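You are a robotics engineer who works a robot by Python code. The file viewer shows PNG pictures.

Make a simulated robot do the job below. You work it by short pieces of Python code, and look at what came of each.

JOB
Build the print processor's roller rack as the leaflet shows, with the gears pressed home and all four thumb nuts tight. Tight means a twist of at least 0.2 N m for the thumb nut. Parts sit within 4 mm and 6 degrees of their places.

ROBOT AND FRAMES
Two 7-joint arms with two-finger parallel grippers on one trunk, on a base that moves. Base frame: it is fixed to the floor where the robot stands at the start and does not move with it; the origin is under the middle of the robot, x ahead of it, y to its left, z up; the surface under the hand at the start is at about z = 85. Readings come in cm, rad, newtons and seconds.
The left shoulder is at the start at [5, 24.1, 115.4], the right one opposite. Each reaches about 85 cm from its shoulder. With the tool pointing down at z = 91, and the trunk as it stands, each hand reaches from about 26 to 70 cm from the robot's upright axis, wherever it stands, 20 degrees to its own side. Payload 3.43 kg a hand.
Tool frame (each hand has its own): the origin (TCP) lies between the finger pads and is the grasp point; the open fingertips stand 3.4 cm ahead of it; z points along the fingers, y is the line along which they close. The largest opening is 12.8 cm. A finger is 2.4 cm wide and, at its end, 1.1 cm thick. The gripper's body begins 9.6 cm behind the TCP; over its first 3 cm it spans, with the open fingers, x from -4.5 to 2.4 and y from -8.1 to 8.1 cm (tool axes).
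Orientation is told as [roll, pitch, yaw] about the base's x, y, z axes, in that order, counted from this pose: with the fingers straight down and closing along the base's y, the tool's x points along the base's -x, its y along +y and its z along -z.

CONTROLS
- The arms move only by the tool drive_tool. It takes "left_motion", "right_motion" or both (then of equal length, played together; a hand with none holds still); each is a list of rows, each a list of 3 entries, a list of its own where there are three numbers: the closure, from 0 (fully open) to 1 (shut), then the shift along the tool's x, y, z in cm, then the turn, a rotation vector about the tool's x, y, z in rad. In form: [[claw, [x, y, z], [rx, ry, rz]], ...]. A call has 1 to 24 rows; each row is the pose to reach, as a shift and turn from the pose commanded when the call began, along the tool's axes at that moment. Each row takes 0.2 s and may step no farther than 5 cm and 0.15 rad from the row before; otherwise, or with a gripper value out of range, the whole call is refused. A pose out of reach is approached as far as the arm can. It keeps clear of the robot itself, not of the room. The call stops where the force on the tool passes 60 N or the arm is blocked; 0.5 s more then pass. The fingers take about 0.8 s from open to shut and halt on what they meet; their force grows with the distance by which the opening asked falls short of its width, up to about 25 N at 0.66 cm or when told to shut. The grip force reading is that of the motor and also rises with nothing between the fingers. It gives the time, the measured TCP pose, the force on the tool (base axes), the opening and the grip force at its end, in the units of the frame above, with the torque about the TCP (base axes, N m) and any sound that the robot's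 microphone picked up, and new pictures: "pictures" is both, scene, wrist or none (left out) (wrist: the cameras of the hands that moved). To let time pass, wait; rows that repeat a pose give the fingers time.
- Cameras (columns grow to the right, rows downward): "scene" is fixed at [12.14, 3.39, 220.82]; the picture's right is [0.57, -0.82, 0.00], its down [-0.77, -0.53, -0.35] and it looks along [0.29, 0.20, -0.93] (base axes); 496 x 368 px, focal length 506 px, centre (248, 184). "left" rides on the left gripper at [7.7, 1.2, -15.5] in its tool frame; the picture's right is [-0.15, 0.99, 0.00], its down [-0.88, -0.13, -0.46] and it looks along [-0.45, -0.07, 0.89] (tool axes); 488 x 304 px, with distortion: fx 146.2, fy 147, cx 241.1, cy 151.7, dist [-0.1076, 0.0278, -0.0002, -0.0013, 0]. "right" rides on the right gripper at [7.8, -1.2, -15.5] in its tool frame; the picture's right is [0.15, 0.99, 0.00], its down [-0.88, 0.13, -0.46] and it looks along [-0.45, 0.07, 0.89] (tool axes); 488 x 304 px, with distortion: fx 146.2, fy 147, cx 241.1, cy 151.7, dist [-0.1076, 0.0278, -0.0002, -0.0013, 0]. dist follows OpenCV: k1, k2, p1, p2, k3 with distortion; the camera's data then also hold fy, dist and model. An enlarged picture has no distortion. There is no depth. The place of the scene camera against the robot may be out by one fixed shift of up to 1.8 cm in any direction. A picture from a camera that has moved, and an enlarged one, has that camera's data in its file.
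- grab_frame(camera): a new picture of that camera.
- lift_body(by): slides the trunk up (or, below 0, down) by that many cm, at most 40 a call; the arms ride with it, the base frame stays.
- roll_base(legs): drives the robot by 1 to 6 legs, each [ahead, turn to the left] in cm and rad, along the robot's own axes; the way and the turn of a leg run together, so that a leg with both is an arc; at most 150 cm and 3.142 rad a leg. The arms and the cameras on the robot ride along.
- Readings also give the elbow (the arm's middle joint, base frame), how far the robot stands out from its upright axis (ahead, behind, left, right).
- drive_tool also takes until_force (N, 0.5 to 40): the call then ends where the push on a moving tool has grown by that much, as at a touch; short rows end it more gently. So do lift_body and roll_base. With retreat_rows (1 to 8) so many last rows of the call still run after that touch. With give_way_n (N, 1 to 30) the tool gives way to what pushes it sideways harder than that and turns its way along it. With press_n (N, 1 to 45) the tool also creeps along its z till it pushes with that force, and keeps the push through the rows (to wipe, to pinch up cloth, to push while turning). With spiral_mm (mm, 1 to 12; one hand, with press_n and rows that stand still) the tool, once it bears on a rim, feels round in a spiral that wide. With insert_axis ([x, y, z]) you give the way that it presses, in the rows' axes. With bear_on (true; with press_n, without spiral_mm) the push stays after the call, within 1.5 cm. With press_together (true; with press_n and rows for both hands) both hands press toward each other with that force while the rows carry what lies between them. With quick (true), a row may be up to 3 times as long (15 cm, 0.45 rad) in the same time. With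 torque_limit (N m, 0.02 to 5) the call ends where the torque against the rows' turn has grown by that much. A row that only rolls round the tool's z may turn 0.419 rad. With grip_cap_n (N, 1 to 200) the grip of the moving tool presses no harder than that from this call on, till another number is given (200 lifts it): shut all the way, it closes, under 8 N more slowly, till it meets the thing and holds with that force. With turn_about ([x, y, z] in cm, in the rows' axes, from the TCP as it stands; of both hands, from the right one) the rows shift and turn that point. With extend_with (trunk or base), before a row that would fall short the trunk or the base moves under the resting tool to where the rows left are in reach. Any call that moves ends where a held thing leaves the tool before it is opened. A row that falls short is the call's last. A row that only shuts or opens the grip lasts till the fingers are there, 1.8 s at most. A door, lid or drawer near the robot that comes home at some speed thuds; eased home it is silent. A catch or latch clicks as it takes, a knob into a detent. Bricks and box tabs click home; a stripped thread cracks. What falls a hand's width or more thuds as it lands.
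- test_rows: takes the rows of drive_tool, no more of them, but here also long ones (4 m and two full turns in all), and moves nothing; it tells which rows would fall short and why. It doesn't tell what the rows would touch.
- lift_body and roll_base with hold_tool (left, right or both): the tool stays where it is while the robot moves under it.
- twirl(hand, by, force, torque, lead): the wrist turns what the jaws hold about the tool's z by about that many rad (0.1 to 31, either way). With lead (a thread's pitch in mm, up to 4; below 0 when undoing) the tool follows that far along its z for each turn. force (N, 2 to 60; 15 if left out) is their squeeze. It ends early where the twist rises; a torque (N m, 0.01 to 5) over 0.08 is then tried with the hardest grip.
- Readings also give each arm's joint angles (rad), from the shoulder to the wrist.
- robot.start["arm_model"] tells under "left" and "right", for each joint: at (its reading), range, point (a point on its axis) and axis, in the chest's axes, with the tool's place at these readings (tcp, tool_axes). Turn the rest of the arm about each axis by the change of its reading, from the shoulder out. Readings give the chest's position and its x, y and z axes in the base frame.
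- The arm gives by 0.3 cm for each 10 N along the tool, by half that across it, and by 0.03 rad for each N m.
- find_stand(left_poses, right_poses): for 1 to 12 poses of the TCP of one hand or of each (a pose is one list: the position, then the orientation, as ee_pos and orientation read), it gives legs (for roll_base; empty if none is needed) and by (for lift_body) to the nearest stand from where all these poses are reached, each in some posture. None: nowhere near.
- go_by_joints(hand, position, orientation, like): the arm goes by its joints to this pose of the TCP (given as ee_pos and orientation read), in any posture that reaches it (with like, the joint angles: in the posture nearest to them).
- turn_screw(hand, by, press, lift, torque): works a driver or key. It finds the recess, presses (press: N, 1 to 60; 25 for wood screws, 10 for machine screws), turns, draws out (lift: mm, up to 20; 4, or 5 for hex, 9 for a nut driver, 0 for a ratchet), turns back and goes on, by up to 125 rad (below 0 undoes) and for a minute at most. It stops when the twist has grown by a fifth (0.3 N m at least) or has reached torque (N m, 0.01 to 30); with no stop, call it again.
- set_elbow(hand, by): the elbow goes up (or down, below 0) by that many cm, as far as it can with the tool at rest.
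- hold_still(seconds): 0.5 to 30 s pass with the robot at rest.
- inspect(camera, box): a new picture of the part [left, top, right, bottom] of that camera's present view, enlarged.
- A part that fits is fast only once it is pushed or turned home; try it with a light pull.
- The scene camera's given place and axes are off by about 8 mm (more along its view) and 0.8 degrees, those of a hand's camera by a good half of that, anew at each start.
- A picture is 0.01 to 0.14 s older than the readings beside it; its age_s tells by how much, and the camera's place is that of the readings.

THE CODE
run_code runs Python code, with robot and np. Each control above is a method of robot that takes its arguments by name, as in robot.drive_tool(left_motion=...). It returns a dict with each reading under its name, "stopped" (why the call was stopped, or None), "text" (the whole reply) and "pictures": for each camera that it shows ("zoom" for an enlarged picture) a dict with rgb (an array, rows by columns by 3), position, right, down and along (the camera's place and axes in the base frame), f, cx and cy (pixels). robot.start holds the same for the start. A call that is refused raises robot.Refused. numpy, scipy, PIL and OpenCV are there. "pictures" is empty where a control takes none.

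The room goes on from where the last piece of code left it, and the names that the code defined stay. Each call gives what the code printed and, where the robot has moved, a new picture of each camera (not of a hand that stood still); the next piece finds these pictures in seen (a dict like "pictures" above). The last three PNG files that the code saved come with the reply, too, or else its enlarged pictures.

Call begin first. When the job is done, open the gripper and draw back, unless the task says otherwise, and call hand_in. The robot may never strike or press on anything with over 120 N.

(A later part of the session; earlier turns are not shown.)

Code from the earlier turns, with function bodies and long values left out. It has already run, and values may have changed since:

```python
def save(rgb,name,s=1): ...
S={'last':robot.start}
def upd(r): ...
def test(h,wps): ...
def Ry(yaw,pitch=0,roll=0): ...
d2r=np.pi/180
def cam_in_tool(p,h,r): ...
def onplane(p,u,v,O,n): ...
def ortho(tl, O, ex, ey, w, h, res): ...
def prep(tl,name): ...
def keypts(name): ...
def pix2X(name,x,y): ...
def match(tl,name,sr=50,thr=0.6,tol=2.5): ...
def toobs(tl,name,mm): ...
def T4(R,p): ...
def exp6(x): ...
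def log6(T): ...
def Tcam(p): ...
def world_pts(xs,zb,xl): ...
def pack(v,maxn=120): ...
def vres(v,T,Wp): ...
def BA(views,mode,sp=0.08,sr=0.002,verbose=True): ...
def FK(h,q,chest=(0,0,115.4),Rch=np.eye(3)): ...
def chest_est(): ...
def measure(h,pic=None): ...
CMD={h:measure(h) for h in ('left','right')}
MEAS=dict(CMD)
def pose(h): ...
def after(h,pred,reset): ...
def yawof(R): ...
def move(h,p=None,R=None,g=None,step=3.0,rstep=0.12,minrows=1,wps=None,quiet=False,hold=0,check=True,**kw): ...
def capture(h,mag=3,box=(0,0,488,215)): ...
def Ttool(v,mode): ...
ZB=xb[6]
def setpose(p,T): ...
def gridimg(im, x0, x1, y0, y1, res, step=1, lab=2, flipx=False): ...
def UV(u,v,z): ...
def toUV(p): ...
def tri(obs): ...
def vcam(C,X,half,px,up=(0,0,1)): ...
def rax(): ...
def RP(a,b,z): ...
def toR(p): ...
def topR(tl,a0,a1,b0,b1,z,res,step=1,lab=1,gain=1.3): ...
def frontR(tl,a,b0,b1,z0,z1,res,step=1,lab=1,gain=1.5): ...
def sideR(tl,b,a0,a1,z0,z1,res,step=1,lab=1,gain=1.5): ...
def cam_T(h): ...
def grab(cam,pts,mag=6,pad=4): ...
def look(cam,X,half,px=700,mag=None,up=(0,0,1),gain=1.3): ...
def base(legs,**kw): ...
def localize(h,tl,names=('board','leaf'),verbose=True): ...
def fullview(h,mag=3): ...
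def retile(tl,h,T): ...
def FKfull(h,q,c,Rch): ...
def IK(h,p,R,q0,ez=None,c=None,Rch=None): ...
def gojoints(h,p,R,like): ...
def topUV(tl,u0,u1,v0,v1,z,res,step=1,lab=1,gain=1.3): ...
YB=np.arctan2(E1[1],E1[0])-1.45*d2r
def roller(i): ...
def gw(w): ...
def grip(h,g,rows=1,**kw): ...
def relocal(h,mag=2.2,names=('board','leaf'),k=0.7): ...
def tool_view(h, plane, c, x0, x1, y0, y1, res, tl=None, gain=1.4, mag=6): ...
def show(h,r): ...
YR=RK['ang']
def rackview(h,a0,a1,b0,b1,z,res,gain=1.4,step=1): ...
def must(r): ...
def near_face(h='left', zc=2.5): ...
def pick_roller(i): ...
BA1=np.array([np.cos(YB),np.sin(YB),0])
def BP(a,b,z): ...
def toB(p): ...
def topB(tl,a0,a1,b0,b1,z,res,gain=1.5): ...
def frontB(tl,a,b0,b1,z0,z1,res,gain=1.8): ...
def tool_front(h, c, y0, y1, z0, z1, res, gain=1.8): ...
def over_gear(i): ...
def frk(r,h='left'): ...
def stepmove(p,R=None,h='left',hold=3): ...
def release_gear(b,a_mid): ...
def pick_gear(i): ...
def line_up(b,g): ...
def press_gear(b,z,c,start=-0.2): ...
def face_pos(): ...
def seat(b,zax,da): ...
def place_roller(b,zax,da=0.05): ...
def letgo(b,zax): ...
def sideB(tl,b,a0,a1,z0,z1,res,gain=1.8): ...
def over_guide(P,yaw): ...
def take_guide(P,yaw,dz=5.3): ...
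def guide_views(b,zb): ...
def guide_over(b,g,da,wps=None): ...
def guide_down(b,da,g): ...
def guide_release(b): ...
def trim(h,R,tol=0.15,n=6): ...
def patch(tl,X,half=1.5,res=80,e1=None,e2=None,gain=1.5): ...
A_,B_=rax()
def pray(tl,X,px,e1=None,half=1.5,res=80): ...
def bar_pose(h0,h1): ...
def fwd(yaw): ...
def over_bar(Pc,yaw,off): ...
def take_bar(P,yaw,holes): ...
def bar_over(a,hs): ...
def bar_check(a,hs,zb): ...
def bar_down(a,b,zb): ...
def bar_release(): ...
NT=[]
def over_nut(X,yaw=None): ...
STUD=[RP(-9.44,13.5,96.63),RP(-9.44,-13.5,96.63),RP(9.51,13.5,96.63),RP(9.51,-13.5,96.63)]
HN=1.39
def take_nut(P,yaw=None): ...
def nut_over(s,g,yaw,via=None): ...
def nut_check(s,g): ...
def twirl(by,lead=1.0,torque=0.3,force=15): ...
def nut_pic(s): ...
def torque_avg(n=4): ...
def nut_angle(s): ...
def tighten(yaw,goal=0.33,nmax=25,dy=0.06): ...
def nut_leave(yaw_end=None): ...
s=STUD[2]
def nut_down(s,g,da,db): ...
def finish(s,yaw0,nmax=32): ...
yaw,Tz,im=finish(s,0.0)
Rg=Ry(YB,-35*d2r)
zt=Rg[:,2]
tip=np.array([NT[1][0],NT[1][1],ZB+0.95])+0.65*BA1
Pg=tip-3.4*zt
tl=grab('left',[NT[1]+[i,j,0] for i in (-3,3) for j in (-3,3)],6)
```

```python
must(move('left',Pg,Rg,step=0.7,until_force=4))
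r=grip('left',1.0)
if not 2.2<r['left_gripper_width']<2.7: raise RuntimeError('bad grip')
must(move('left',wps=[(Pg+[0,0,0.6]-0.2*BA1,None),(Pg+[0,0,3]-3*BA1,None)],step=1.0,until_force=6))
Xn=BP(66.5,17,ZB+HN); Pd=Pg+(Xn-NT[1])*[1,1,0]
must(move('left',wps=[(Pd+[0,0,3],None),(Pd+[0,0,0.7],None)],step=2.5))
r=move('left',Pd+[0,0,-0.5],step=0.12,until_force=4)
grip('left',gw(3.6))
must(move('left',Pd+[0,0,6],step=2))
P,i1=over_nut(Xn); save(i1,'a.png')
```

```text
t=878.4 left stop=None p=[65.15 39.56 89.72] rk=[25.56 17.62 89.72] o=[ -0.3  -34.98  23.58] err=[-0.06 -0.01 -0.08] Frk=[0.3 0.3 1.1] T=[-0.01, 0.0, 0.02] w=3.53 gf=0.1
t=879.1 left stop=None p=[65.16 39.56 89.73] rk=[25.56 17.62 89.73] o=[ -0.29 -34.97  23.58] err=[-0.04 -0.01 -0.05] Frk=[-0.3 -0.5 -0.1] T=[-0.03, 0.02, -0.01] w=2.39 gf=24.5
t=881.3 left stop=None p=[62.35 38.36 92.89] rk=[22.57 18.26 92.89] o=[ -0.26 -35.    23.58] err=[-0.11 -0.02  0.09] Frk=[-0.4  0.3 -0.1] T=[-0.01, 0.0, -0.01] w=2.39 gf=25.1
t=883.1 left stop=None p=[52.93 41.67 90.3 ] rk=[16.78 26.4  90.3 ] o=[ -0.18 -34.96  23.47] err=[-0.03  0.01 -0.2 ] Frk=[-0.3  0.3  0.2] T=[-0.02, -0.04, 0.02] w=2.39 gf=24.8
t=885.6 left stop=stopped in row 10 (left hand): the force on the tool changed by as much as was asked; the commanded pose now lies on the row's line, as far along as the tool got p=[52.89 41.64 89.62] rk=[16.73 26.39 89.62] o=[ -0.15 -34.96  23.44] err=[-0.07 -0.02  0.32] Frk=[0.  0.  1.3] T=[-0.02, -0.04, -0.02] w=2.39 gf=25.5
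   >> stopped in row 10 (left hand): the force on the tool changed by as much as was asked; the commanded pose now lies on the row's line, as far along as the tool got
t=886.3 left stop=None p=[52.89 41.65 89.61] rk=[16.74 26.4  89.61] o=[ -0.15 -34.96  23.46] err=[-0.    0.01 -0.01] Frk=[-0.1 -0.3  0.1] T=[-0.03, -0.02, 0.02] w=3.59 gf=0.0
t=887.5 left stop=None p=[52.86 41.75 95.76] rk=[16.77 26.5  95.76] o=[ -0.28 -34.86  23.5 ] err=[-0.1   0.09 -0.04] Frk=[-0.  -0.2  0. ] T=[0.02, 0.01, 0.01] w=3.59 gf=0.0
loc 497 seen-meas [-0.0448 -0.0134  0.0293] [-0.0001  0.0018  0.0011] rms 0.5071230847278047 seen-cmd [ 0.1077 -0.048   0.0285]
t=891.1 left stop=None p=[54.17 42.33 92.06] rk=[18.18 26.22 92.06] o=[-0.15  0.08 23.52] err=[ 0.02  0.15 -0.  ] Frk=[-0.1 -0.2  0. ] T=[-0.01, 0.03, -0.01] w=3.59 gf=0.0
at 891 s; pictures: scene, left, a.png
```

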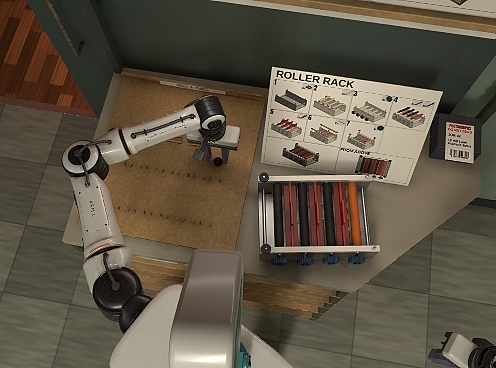

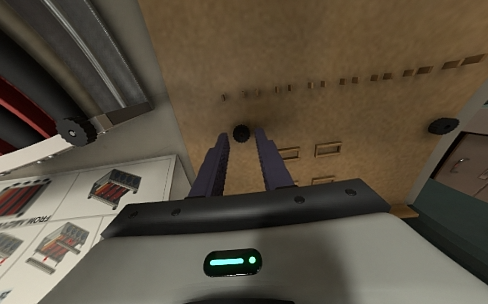

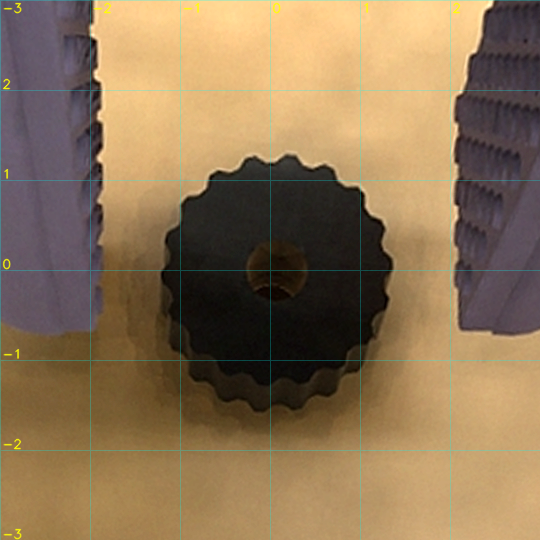

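```python
T=relocal('left'); Xn2=(MEAS['left']@np.array([0,-0.07,6.0-HN,1]))[:3]; print(toB(Xn2))
P,i1=over_nut(NT[3]); save(i1,'a.png')
```

```text
loc 485 seen-meas [-0.0422 -0.0738  0.0994] [0.0004 0.0016 0.0003] rms 0.5459313906510159 seen-cmd [-0.028   0.0423  0.0972]
[66.4974 16.9993 87.5482]
loc 443 seen-meas [ 0.0533 -0.0157  0.093 ] [-0.0011  0.0008 -0.0003] rms 0.505169381976924 seen-cmd [ 0.035  -0.0266 -0.0194]
t=896.0 left stop=None p=[44.22 72.66 92.09] rk=[27.53 56.74 92.09] o=[ 0.26 -0.06 23.62] err=[-0.12  0.    0.03] Frk=[0.3 0.2 0.2] T=[0.01, 0.03, -0.02] w=3.59 gf=0.0
at 896 s; pictures: scene, left, a.png
```

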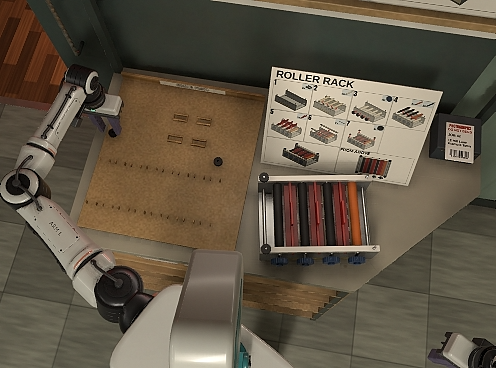

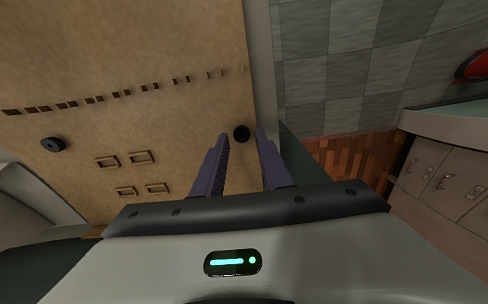

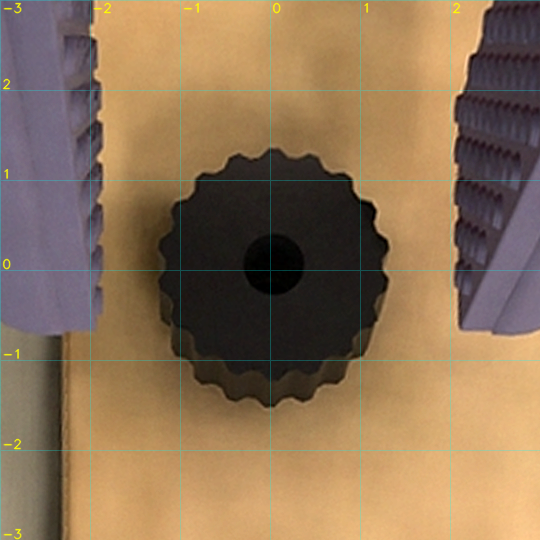

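```python
g,i2=take_nut(P); save(i2,'a.png')
p=CMD['left'][:3,3]
must(move('left',wps=[([p[0],p[1],106],None),(BP(56,26,106),Ry(YR))]))
r=base([[0,-25*d2r]])
for s in (STUD[1],STUD[3]): test('left',[(s+[0,0,8],Ry(YR)),(s+[0,0,2],None),(None,Ry(YR-1.5)),(None,Ry(YR-3))])
test('left',[(Xn2+[0,0,15],Ry(YB)),(Xn2+[0,0,2.3],None)])
```

```text
t=897.4 left stop=None p=[44.23 72.67 89.82] rk=[27.55 56.74 89.82] o=[ 0.18 -0.05 23.51] err=[-0.11  0.01  0.06] Frk=[ 0.2 -0.2  1. ] T=[-0.02, -0.01, 0.01] w=3.59 gf=0.1
t=897.9 left stop=None p=[44.23 72.67 89.81] rk=[27.55 56.74 89.81] o=[ 0.17 -0.05 23.51] err=[-0.09  0.01  0.03] Frk=[ 0.  -0.2  0.1] T=[-0.01, 0.01, 0.02] w=2.5 gf=25.5
loc 377 seen-meas [0.0151 0.0111 0.0259] [-0.0004 -0.0001 -0.0001] rms 0.5492110950614193 seen-cmd [-0.0492  0.0164  0.0517]
nut top in tool [-0.0797 -0.0649  2.3844]
t=899.1 left stop=None p=[44.35 72.61 92.99] rk=[27.61 56.62 92.99] o=[ 0.25 -0.01 23.57] err=[ 0.   -0.05 -0.07] Frk=[ 0.2 -0.1  0.2] T=[0.04, -0.01, -0.04] w=2.5 gf=25.2
t=902.5 left stop=None p=[ 40.76  46.35 106.03] rk=[  9.54  37.24 106.03] o=[-0.21  0.2  35.2 ] err=[-0.17  0.13  0.03] Frk=[0.2 0.7 0.9] T=[-0.01, 0.01, -0.03] w=2.5 gf=24.8
t 904.2 stopped None base [4.4, 8.47, -0.48] chest [  4.25   8.62 117.94] uv [  7.4976   6.0127 117.94  ] head -27.528517609340568 [40.7, 28.0, 61.0, 60.6]
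every row is in reach
every row is in reach
every row is in reach
at 904 s; pictures: scene, right, left, a.png
```

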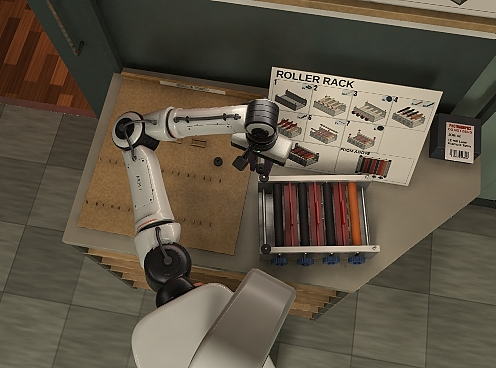

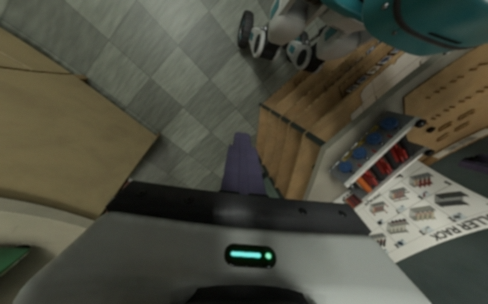

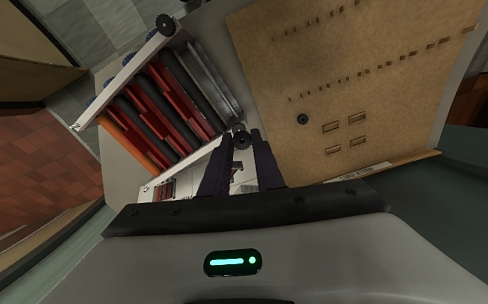

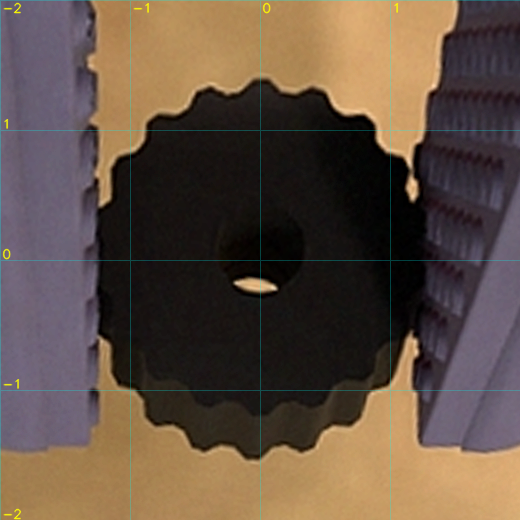

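```python
i0=np.hstack([patch(grab('scene',[s+[2,2,0],s-[2,2,0]],6),s,e1=A_,half=2,res=110,gain=1.1) for s in (STUD[1],STUD[3])])
s=STUD[3]
nut_over(s,g,YR); save(np.vstack([i0,nut_check(s,g)]),'b.png')
```

```text
loc 481 seen-meas [-0.0554  0.0531 -0.0603] [-0.001   0.0005  0.0012] rms 0.23023151553906132 seen-cmd [-0.1153  0.0027  0.0383]
t=908.7 left stop=None p=[ 69.96   4.84 100.76] rk=[  9.47 -13.52 100.76] o=[ 0.05  0.09 35.18] err=[0.05 0.01 0.  ] Frk=[ 0.2 -0.8  0.2] T=[-0.03, -0.01, 0.0] w=2.5 gf=25.4
loc 420 seen-meas [-0.0293  0.049  -0.0025] [0.0007 0.0022 0.0001] rms 0.2552681383959676 seen-cmd [ 0.0073  0.054  -0.0016]
nut bottom - stud top (rack axes) [0.034  0.0345 0.3484] cmd [  9.4413 -13.5057 100.7547]
at 909 s; pictures: scene, left, b.png
```

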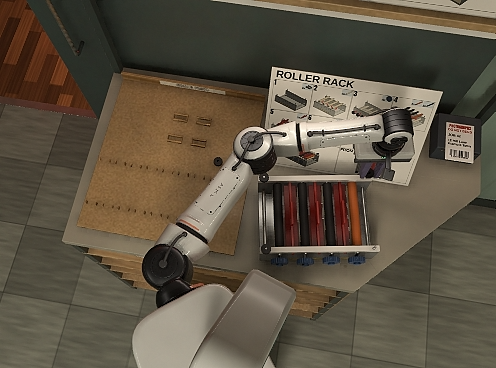

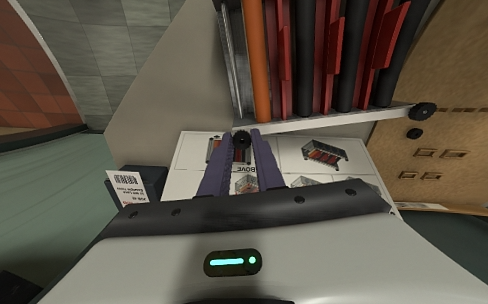

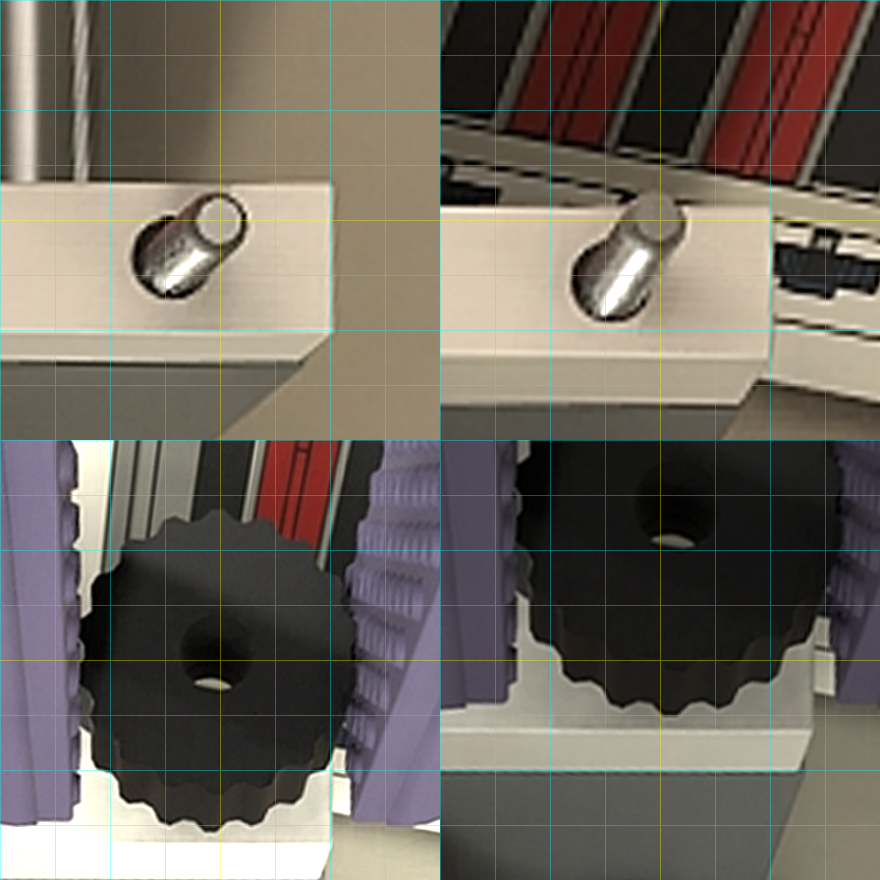

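```python
def nut_down(s,g,da,db):
    c_=toR(CMD['left'][:3,3]); a_,b_=c_[0]+da,c_[1]+db; zt=s[2]+g[2]+HN
    for z in np.arange(c_[2]-0.15,zt-1.5,-0.13):
        r=stepmove(RP(a_,b_,z),Ry(YR),hold=2); F=frk(r)
        if F[2]>3.5: break
        if np.linalg.norm(F[:2])>1.5: a_+=0.012*np.clip(F[0],-4,4); b_+=0.012*np.clip(F[1],-4,4)
    d=zt-MEAS['left'][2,3]; print('on the stud by',d)
    if d>0.85: stepmove(RP(a_,b_,z+0.1),Ry(YR),hold=2)
    return d>0.85
ok=nut_down(s,g,-0.01,0.0)
if ok:
    r=twirl(30.0)
    if not r['stopped']: r=twirl(12.0)
    save(nut_pic(s),'a.png')
else: save(nut_check(s,g),'b.png')
```

```text
cmd [  9.43 -13.51 100.6 ] meas [  9.51 -13.51 100.57] F [-0.   0.1  0.2] T [ 0.04 -0.    0.03] 
cmd [  9.43 -13.51 100.47] meas [  9.57 -13.51 100.45] F [ 0.2  0.  -0.1] T [-0.01 -0.02 -0.02] 
cmd [  9.43 -13.51 100.34] meas [  9.53 -13.52 100.36] F [0.2 0.5 0.1] T [ 0.01 -0.02  0.02] 
cmd [  9.43 -13.51 100.21] meas [  9.48 -13.53 100.24] F [ 0.3  0.3 -0. ] T [ 0.02 -0.    0.  ] 
cmd [  9.43 -13.51 100.08] meas [  9.6  -13.46 100.07] F [ 0.   0.2 -0.5] T [0.   0.02 0.  ] 
cmd [  9.43 -13.51  99.95] meas [  9.51 -13.56  99.98] F [-0.1 -0.3 -0.3] T [-0.    0.01  0.01] 
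cmd [  9.43 -13.51  99.82] meas [  9.58 -13.5   99.74] F [ 0.2 -0.1 -0.6] T [-0.02 -0.01 -0.02] 
cmd [  9.43 -13.51  99.69] meas [  9.52 -13.59  99.64] F [ 0.1 -0.3  0. ] T [ 0.04  0.01 -0.01] 
cmd [  9.43 -13.51  99.56] meas [  9.57 -13.46  99.48] F [ 0.2  0.5 -0.1] T [ 0.03  0.01 -0.02] 
cmd [  9.43 -13.51  99.43] meas [  9.59 -13.51  99.4 ] F [-0.9  0.2 -0.4] T [ 0.04  0.02 -0.01] 
cmd [  9.43 -13.51  99.3 ] meas [  9.59 -13.51  99.41] F [-0.1  0.2  3.1] T [ 0.07 -0.05  0.02] 
cmd [  9.43 -13.51  99.17] meas [  9.57 -13.51  99.39] F [0.6 0.2 5.6] T [0.08 0.04 0.  ] 
on the stud by 1.0152418826615417
cmd [  9.43 -13.51  99.27] meas [  9.59 -13.5   99.39] F [0.1 0.2 3.5] T [ 0.04 -0.    0.01] 
t=976.4 left stop=None p=[70.14  4.85 99.  ] rk=[  9.62 -13.62  99.  ] o=[  0.74   0.4  154.91] err=[0.05 0.01 0.  ] Frk=[-0.2 -0.  -0.1] T=[0.03, -0.02, 0.04] w=3.93 gf=0.0
   >> fingers rolled: 19.897
   >> strokes: 7
[1.374, 0.482, -0.941, 1.019, 1.127, -1.906, -2.695]
t=1018.4 left stop=the twist at the wrist rose to the torque asked for p=[70.05  4.88 98.82] rk=[  9.56 -13.54  98.82] o=[ -0.08  -0.88 -71.22] err=[0.05 0.01 0.  ] Frk=[ 0.3 -0.  -0.2] T=[0.02, 0.01, 0.0] w=3.94 gf=0.1
   >> fingers rolled: 6.353
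   >> strokes: 5
[1.286, 0.419, -0.724, 1.031, 0.929, -1.991, -0.408]
at 1018 s; pictures: scene, left, a.png
```

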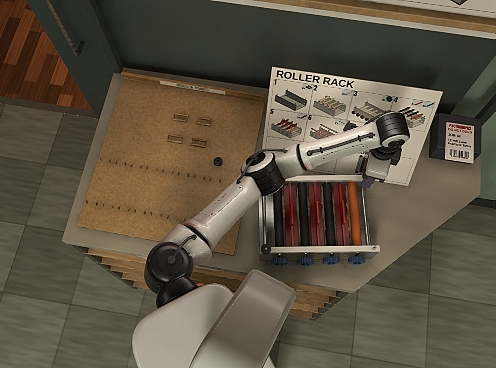

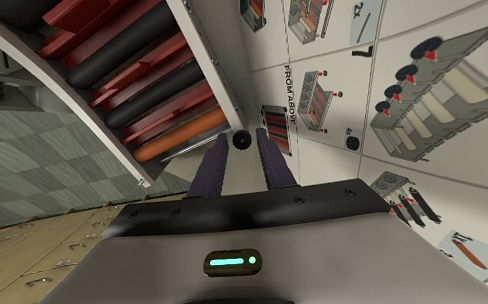

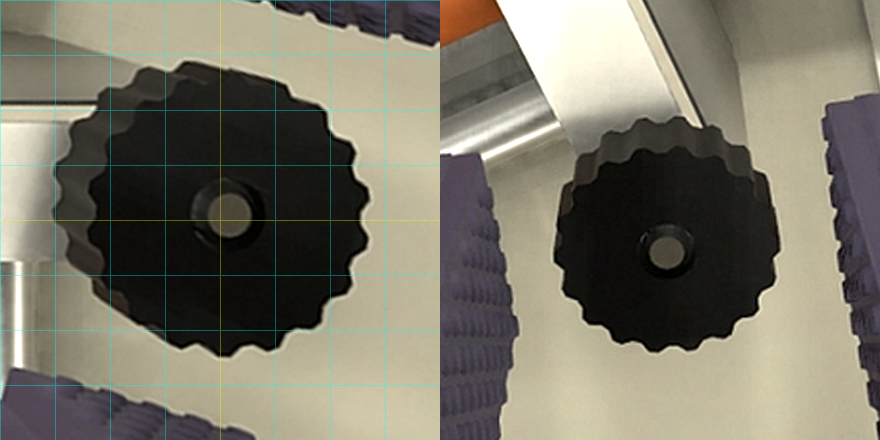

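```python
print(S['last']['left_elbow'])
yaw,Tz,im=finish(s,-20*d2r); save(im,'a.png')
if np.mean(Tz[-3:])>0.3:
    nut_leave()
    P,i1=over_nut(Xn2); save(i1,'b.png'); print(S['last']['left_elbow'])
```

```text
[49.97, 24.77, 111.0]
loc 95 seen-meas [-0.0692  0.0648  0.1135] [-0.0006  0.0007  0.    ] rms 0.24957109830791152 seen-cmd [-0.0061  0.1036  0.0514]
t=1021.2 left stop=None p=[69.95  4.9  99.01] rk=[  9.5  -13.47  99.01] o=[ -0.01  -0.04 -20.36] err=[-0.03  0.02  0.13] Frk=[-0.3 -0.4 -0.1] T=[-0.01, 0.0, 0.02] w=3.74 gf=0.0
t=1022.0 left stop=None p=[69.98  4.94 98.95] rk=[  9.55 -13.45  98.95] o=[  0.07  -0.02 -20.32] err=[0.01 0.06 0.04] Frk=[ 0.  -0.1  0.1] T=[0.12, -0.01, 0.0] w=2.4 gf=25.1
-23: T=0.07 w=2.34 F=[-2.  2. -0.]  | -27: T=0.29 w=2.32 F=[0. 1. 1.] 
-30: T=0.25 w=2.31 F=[-1.  4.  0.]  | -34: T=0.23 w=2.31 F=[ 1.  4. -0.] 
-37: T=0.32 w=2.31 F=[2. 4. 0.]  | -41: T=0.27 w=2.31 F=[-0.  4. -1.] 
-44: T=0.38 w=2.31 F=[0. 4. 1.]  | -48: T=0.31 w=2.31 F=[1. 4. 0.] 
-51: T=0.27 w=2.31 F=[ 0.  4. -0.]  | -54: T=0.28 w=2.31 F=[1. 4. 2.] 
-58: T=0.42 w=2.31 F=[1. 3. 0.]  | -61: T=0.42 w=2.31 F=[ 1.  4. -0.] 

last [0.27 0.28 0.42 0.42]
t=1029.2 left stop=None p=[69.91  4.71 98.93] rk=[  9.35 -13.6   98.93] o=[ -0.02   0.02 -61.4 ] err=[-0.07 -0.19  0.01] Frk=[ 1.7  0.8 -0.7] T=[0.02, 0.0, 0.01] w=3.82 gf=0.1
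loc 497 seen-meas [-0.0152 -0.0211 -0.1688] [0.0007 0.0025 0.0002] rms 0.5394096107811319 seen-cmd [ 0.0532  0.0027 -0.1046]
t=1038.4 left stop=None p=[54.16 42.17 92.01] rk=[18.08 26.09 92.01] o=[ 0.13  0.01 23.43] err=[ 0.02 -0.01 -0.05] Frk=[-0.3 -0.3 -0.9] T=[0.04, -0.01, 0.01] w=3.63 gf=0.0
[28.39, 57.35, 119.65]
at 1038 s; pictures: scene, left, a.png, b.png
```

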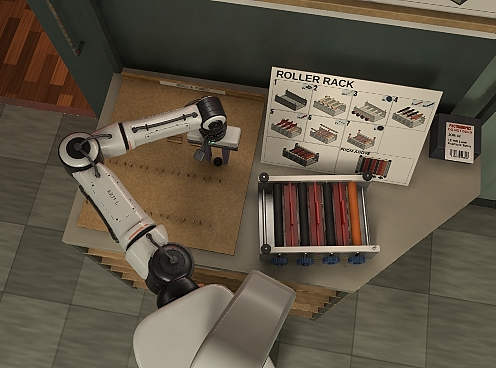

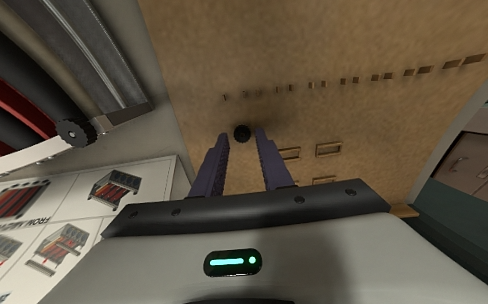

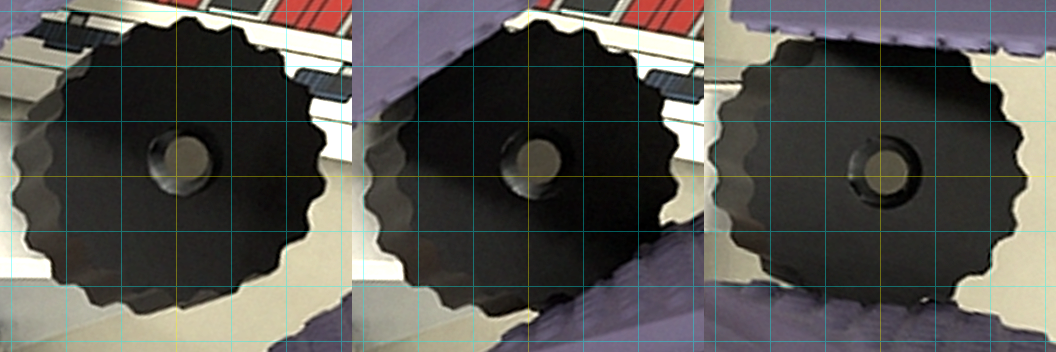

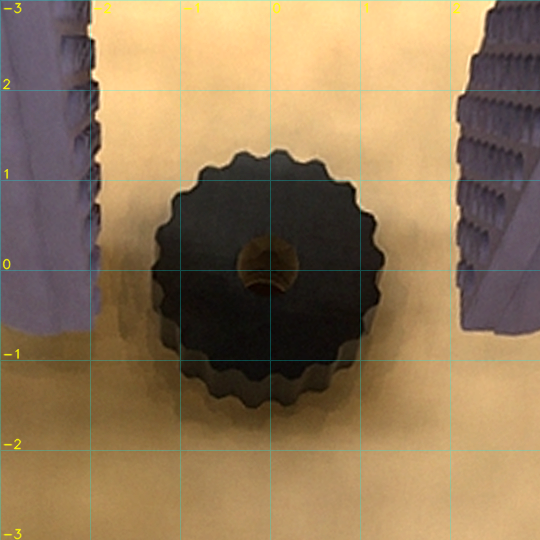

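```python
g,i2=take_nut(P); save(i2,'a.png')
i0=np.hstack([patch(grab('scene',[s+[2,2,0],s-[2,2,0]],6),s,e1=A_,half=2,res=110,gain=1.1) for s in (STUD[1],STUD[3])])
s=STUD[1]
nut_over(s,g,YR); save(np.vstack([i0,nut_check(s,g)]),'b.png')
```

```text
t=1039.7 left stop=None p=[54.14 42.02 89.77] rk=[17.97 25.98 89.77] o=[ 0.03  0.02 23.37] err=[-0.01 -0.16  0.01] Frk=[ 0.5  0.7 -0.6] T=[0.04, -0.03, -0.03] w=3.63 gf=0.0
t=1040.5 left stop=None p=[54.13 42.02 89.77] rk=[17.97 25.99 89.77] o=[ 0.03  0.02 23.36] err=[-0.01 -0.12  0.  ] Frk=[-0.2 -0.2 -0.1] T=[0.0, -0.02, -0.01] w=2.4 gf=25.5
loc 422 seen-meas [-0.0773  0.0304  0.0044] [-0.0004  0.0014  0.0001] rms 0.5378365401571087 seen-cmd [-0.0851 -0.0589  0.0063]
nut top in tool [-0.1375  0.0802  2.3188]
t=1041.8 left stop=None p=[54.23 42.36 93.19] rk=[18.24 26.21 93.19] o=[ 0.05 -0.12 23.44] err=[0.08 0.18 0.13] Frk=[-0.2  0.5 -0.7] T=[-0.02, -0.04, 0.01] w=2.4 gf=24.9
loc 382 seen-meas [-0.06    0.0613  0.0862] [0.0013 0.0005 0.0013] rms 0.23570217854639178 seen-cmd [0.0694 0.1662 0.1101]
t=1049.1 left stop=None p=[ 54.41  -6.29 100.73] rk=[ -9.65 -13.65 100.73] o=[-0.06 -0.05 35.12] err=[ 0.03 -0.17  0.04] Frk=[ 0.3  0.8 -1. ] T=[0.02, 0.0, 0.02] w=2.4 gf=24.8
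loc 364 seen-meas [-0.0596  0.0379  0.0434] [0.0009 0.0009 0.0012] rms 0.22225290270781295 seen-cmd [-0.0388 -0.0869  0.0764]
nut bottom - stud top (rack axes) [-0.1004 -0.0943  0.4375] cmd [ -9.5958 -13.538  100.6999]
at 1049 s; pictures: scene, left, a.png, b.png
```

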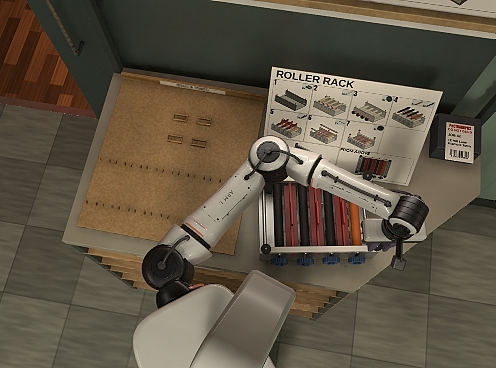

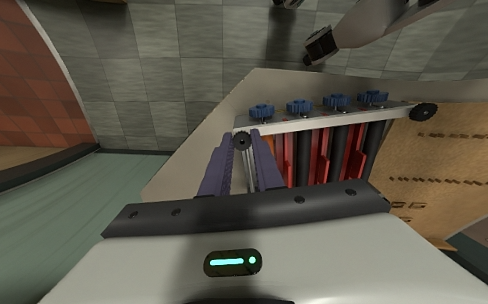

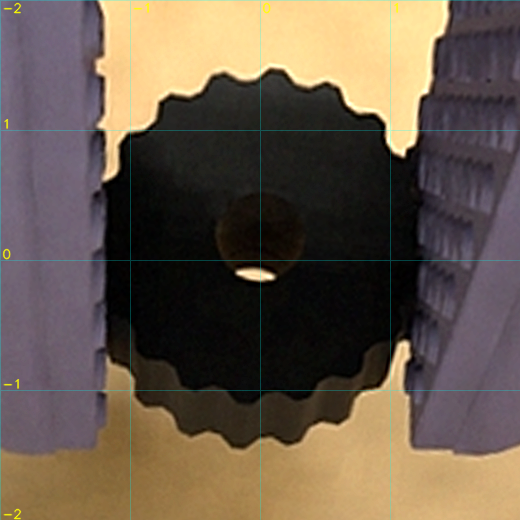

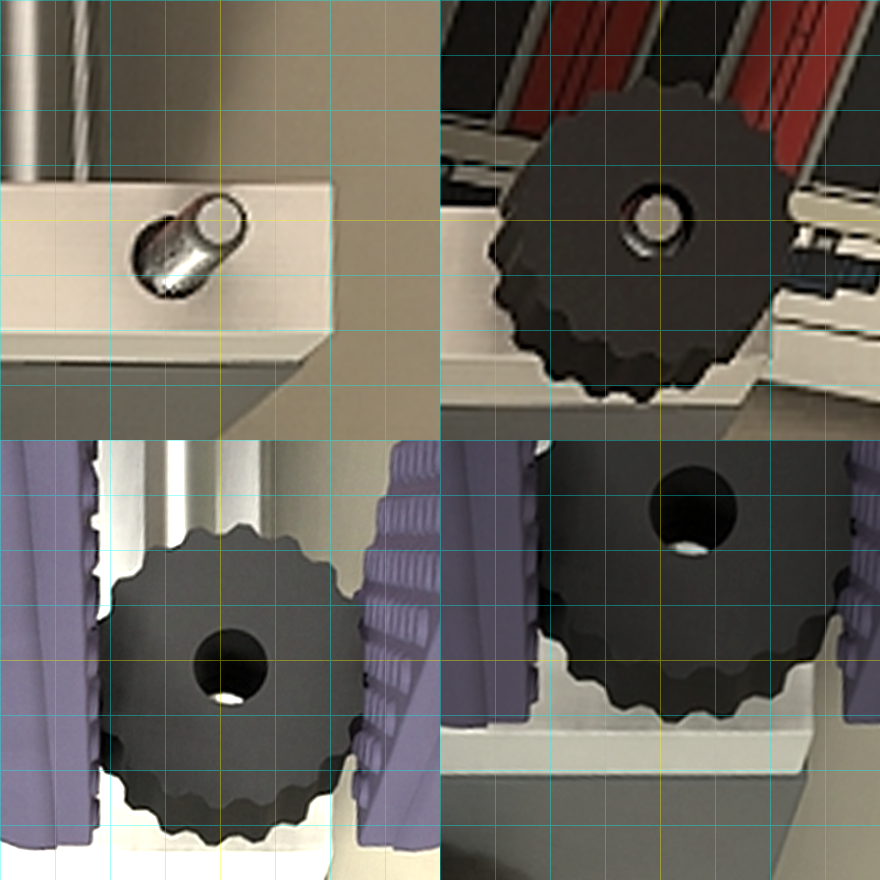

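```python
ok=nut_down(s,g,0.05,0.10)
if ok:
    z=MEAS['left'][2,3]; c_=toR(CMD['left'][:3,3])
    grip('left',gw(3.5))
    must(move('left',RP(c_[0]+0.16,c_[1],z),Ry(YR)))
    relocal('left'); must(move('left',[s[0],s[1],z],Ry(YR)))
    r=twirl(30.0)
    if not r['stopped']: r=twirl(12.0)
    save(nut_pic(s),'a.png')
else: save(nut_check(s,g),'b.png')
```

```text
cmd [ -9.55 -13.44 100.55] meas [ -9.62 -13.49 100.6 ] F [ 0.3  0.1 -0.1] T [0.01 0.   0.01] 
cmd [ -9.55 -13.44 100.42] meas [ -9.56 -13.51 100.47] F [-0.1  0.3  0.2] T [-0.01 -0.   -0.01] 
cmd [ -9.55 -13.44 100.29] meas [ -9.56 -13.52 100.27] F [-0.2  0.3  0.1] T [-0.02  0.02  0.02] 
cmd [ -9.55 -13.44 100.16] meas [ -9.52 -13.51 100.2 ] F [ 0.3 -0.2  0. ] T [ 0.   -0.01  0.03] 
cmd [ -9.55 -13.44 100.03] meas [ -9.55 -13.49 100.05] F [-0.   0.2 -0.1] T [0.01 0.02 0.01] 
cmd [ -9.55 -13.44  99.9 ] meas [ -9.56 -13.58  99.94] F [-0.1  0.  -0.5] T [0.02 0.03 0.03] 
cmd [ -9.55 -13.44  99.77] meas [ -9.57 -13.52  99.74] F [ 0.1  0.2 -0.3] T [ 0.01 -0.01  0.03] 
cmd [ -9.55 -13.44  99.64] meas [ -9.51 -13.49  99.66] F [ 0.6 -0.3 -0.2] T [ 0.02 -0.03 -0.01] 
cmd [ -9.55 -13.44  99.51] meas [ -9.54 -13.56  99.55] F [ 0.  -0.1  0.1] T [-0.01  0.03  0.01] 
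cmd [ -9.55 -13.44  99.38] meas [ -9.56 -13.43  99.38] F [-0.2  0.2  0.2] T [-0.01 -0.01 -0.04] 
cmd [ -9.55 -13.44  99.25] meas [ -9.54 -13.55  99.33] F [-0.4 -1.   0.8] T [-0.01 -0.04 -0.07] 
cmd [ -9.55 -13.44  99.12] meas [ -9.58 -13.55  99.31] F [ 0.2 -2.6  2.6] T [-0.01 -0.   -0.04] 
cmd [ -9.54 -13.47  98.99] meas [ -9.65 -13.59  99.33] F [ 0.6 -0.2  5.8] T [ 0.06 -0.03 -0.02] 
on the stud by 1.0097785171842446
cmd [ -9.54 -13.47  99.09] meas [ -9.64 -13.58  99.33] F [0.6 0.  4. ] T [ 0.   -0.06 -0.01] 
t=1060.1 left stop=None p=[54.39 -6.2  99.32] rk=[ -9.62 -13.56  99.32] o=[-0.18 -0.04 34.97] err=[-0.01 -0.12  0.23] Frk=[-0.3 -0.2  0.3] T=[0.02, 0.01, 0.0] w=3.51 gf=0.1
t=1060.7 left stop=None p=[54.47 -6.04 99.26] rk=[ -9.46 -13.47  99.26] o=[ 0.41 -0.06 35.06] err=[-0.06 -0.05 -0.07] Frk=[0.9 0.  0.2] T=[0.03, -0.02, -0.02] w=3.51 gf=0.1
loc 352 seen-meas [-0.033   0.1047  0.0864] [0.0013 0.0001 0.0008] rms 0.21654599296537558 seen-cmd [-0.0769  0.0688  0.0327]
t=1061.2 left stop=None p=[54.57 -6.16 99.31] rk=[ -9.45 -13.64  99.31] o=[-0.17 -0.14 35.48] err=[ 0.07 -0.12 -0.02] Frk=[ 0.4 -0.5  0.4] T=[0.04, 0.02, 0.02] w=3.51 gf=0.0
t=1121.4 left stop=None p=[54.47 -6.14 98.98] rk=[ -9.51 -13.57  98.98] o=[  0.03  -0.4  124.98] err=[ 0.07 -0.12 -0.02] Frk=[-0.1  0.1 -0.1] T=[-0.02, -0.01, 0.01] w=3.76 gf=0.0
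   >> fingers rolled: 20.42
   >> strokes: 7
[1.401, 0.349, -1.129, 1.424, 1.349, -1.925, -2.618]
t=1154.6 left stop=it turns too hard, or the strokes slip, at about 0.26 N m p=[54.54 -6.21 98.89] rk=[ -9.49 -13.66  98.89] o=[  -0.24    0.34 -172.32] err=[ 0.07 -0.12 -0.02] Frk=[ 0.  -0.2  0. ] T=[-0.04, 0.0, 0.04] w=3.76 gf=0.1
   >> fingers rolled: 4.992
   >> strokes: 4
[1.379, 0.339, -1.098, 1.429, 1.314, -1.946, -1.531]
at 1155 s; pictures: scene, left, a.png
```

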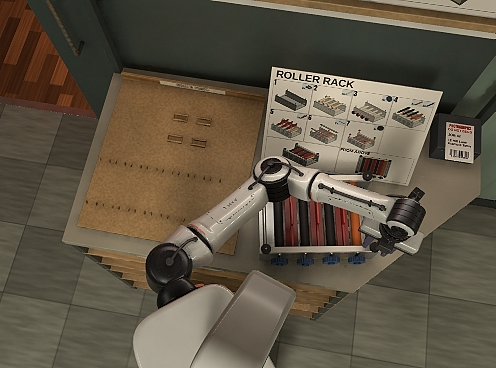

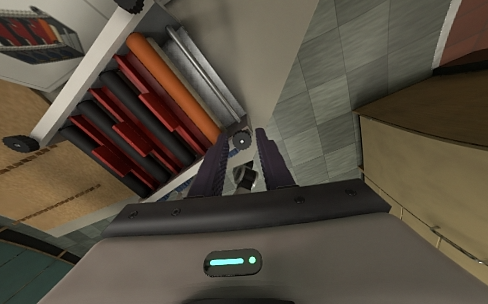

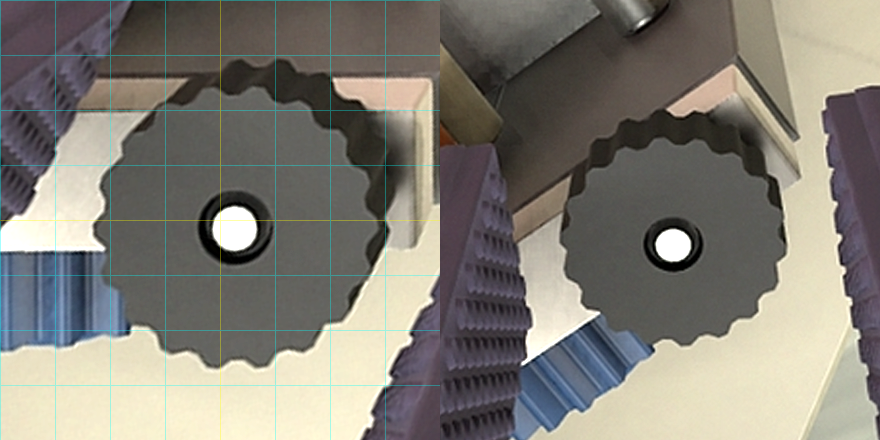

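```python
yaw,Tz,im=finish(s,0.0); save(im,'a.png')
if np.mean(Tz[-3:])>0.3:
    nut_leave(YR)
    must(move('left',RP(1,0,108),Ry(YR),g=0))
    T=relocal('left')
    save(rackview('left',-14,12,-16.5,16.5,95.2,44,gain=1.2),'b.png')
```

```text
loc 98 seen-meas [-0.0827 -0.0173  0.1145] [-0.0008  0.0012  0.0009] rms 0.3210629435269004 seen-cmd [-0.0843  0.0721  0.0764]
t=1161.1 left stop=None p=[54.47 -6.1  98.75] rk=[ -9.5  -13.53  98.75] o=[ 0.22  0.09 -0.27] err=[-0.03 -0.06 -0.13] Frk=[-0.   1.   0.5] T=[-0.06, 0.0, 0.0] w=3.76 gf=0.0
t=1161.9 left stop=None p=[54.51 -6.16 98.75] rk=[ -9.49 -13.61  98.75] o=[ 0.12  0.09 -0.27] err=[ 0.02 -0.1  -0.1 ] Frk=[-0.2 -0.6  0.1] T=[-0.06, 0.01, 0.03] w=2.46 gf=24.9
-3: T=0.26 w=2.44 F=[ 1. -2. -1.]  | -7: T=0.17 w=2.44 F=[-2. -2. -2.] 
-10: T=0.20 w=2.44 F=[-1.  1. -2.]  | -14: T=0.22 w=2.44 F=[-1.  0. -4.] 
-17: T=0.29 w=2.44 F=[-2.  0. -4.]  | -21: T=0.29 w=2.44 F=[-0.  1. -4.] 
-24: T=0.22 w=2.44 F=[-2.  1. -2.]  | -28: T=0.25 w=2.47 F=[-2.  2. -3.] 
-31: T=0.26 w=2.49 F=[-0. -0. -4.]  | -34: T=0.21 w=2.5 F=[ 1.  1. -3.] 
-38: T=0.13 w=2.5 F=[ 1.  2. -2.]  | -41: T=0.18 w=2.5 F=[-2.  1. -2.] 
-45: T=0.12 w=2.49 F=[ 0. -1. -2.]  | -48: T=0.16 w=2.45 F=[-1. -0.  0.] 
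-52: T=0.02 w=2.41 F=[-0.  1. -0.]  | -55: T=0.03 w=2.36 F=[ 0.  1. -1.] 
-58: T=0.13 w=2.31 F=[-0. -1. -1.]  | -62: T=0.27 w=2.3 F=[-0.  0. -0.] 
-65: T=0.32 w=2.3 F=[-1. -0.  0.]  | -69: T=0.24 w=2.3 F=[-1.  0.  0.] 
-72: T=0.30 w=2.3 F=[-1.  1. -1.]  | -76: T=0.33 w=2.3 F=[-1.  0. -0.] 
-79: T=0.36 w=2.3 F=[-1.  0. -0.]  | -83: T=0.30 w=2.3 F=[ 0. -2.  0.] 
-86: T=0.22 w=2.3 F=[-1. -4. -2.]  | -89: T=0.39 w=2.3 F=[-1. -3. -1.] 
-93: T=0.39 w=2.3 F=[ 0. -3. -1.]  | 
last [0.3  0.22 0.39 0.39]
t=1178.0 left stop=None p=[54.43 -6.15 98.9 ] rk=[ -9.56 -13.55  98.9 ] o=[ -0.19  -0.3  -92.65] err=[-0.07 -0.07  0.08] Frk=[-0.1 -1.  -0.9] T=[-0.02, 0.02, 0.02] w=3.85 gf=0.0
t=1185.2 left stop=None p=[ 55.22  11.11 107.85] rk=[  1.04   0.1  107.85] o=[-0.25 -0.13 35.16] err=[-0.03  0.11 -0.15] Frk=[-0.4  0.  -0.8] T=[0.03, 0.0, 0.0] w=12.78 gf=0.0
loc 586 seen-meas [-0.0727  0.1171  0.0301] [0.0018 0.0012 0.0024] rms 0.3003753032904883 seen-cmd [-0.0923  0.1984 -0.0851]
at 1185 s; pictures: scene, left, a.png, b.png
```

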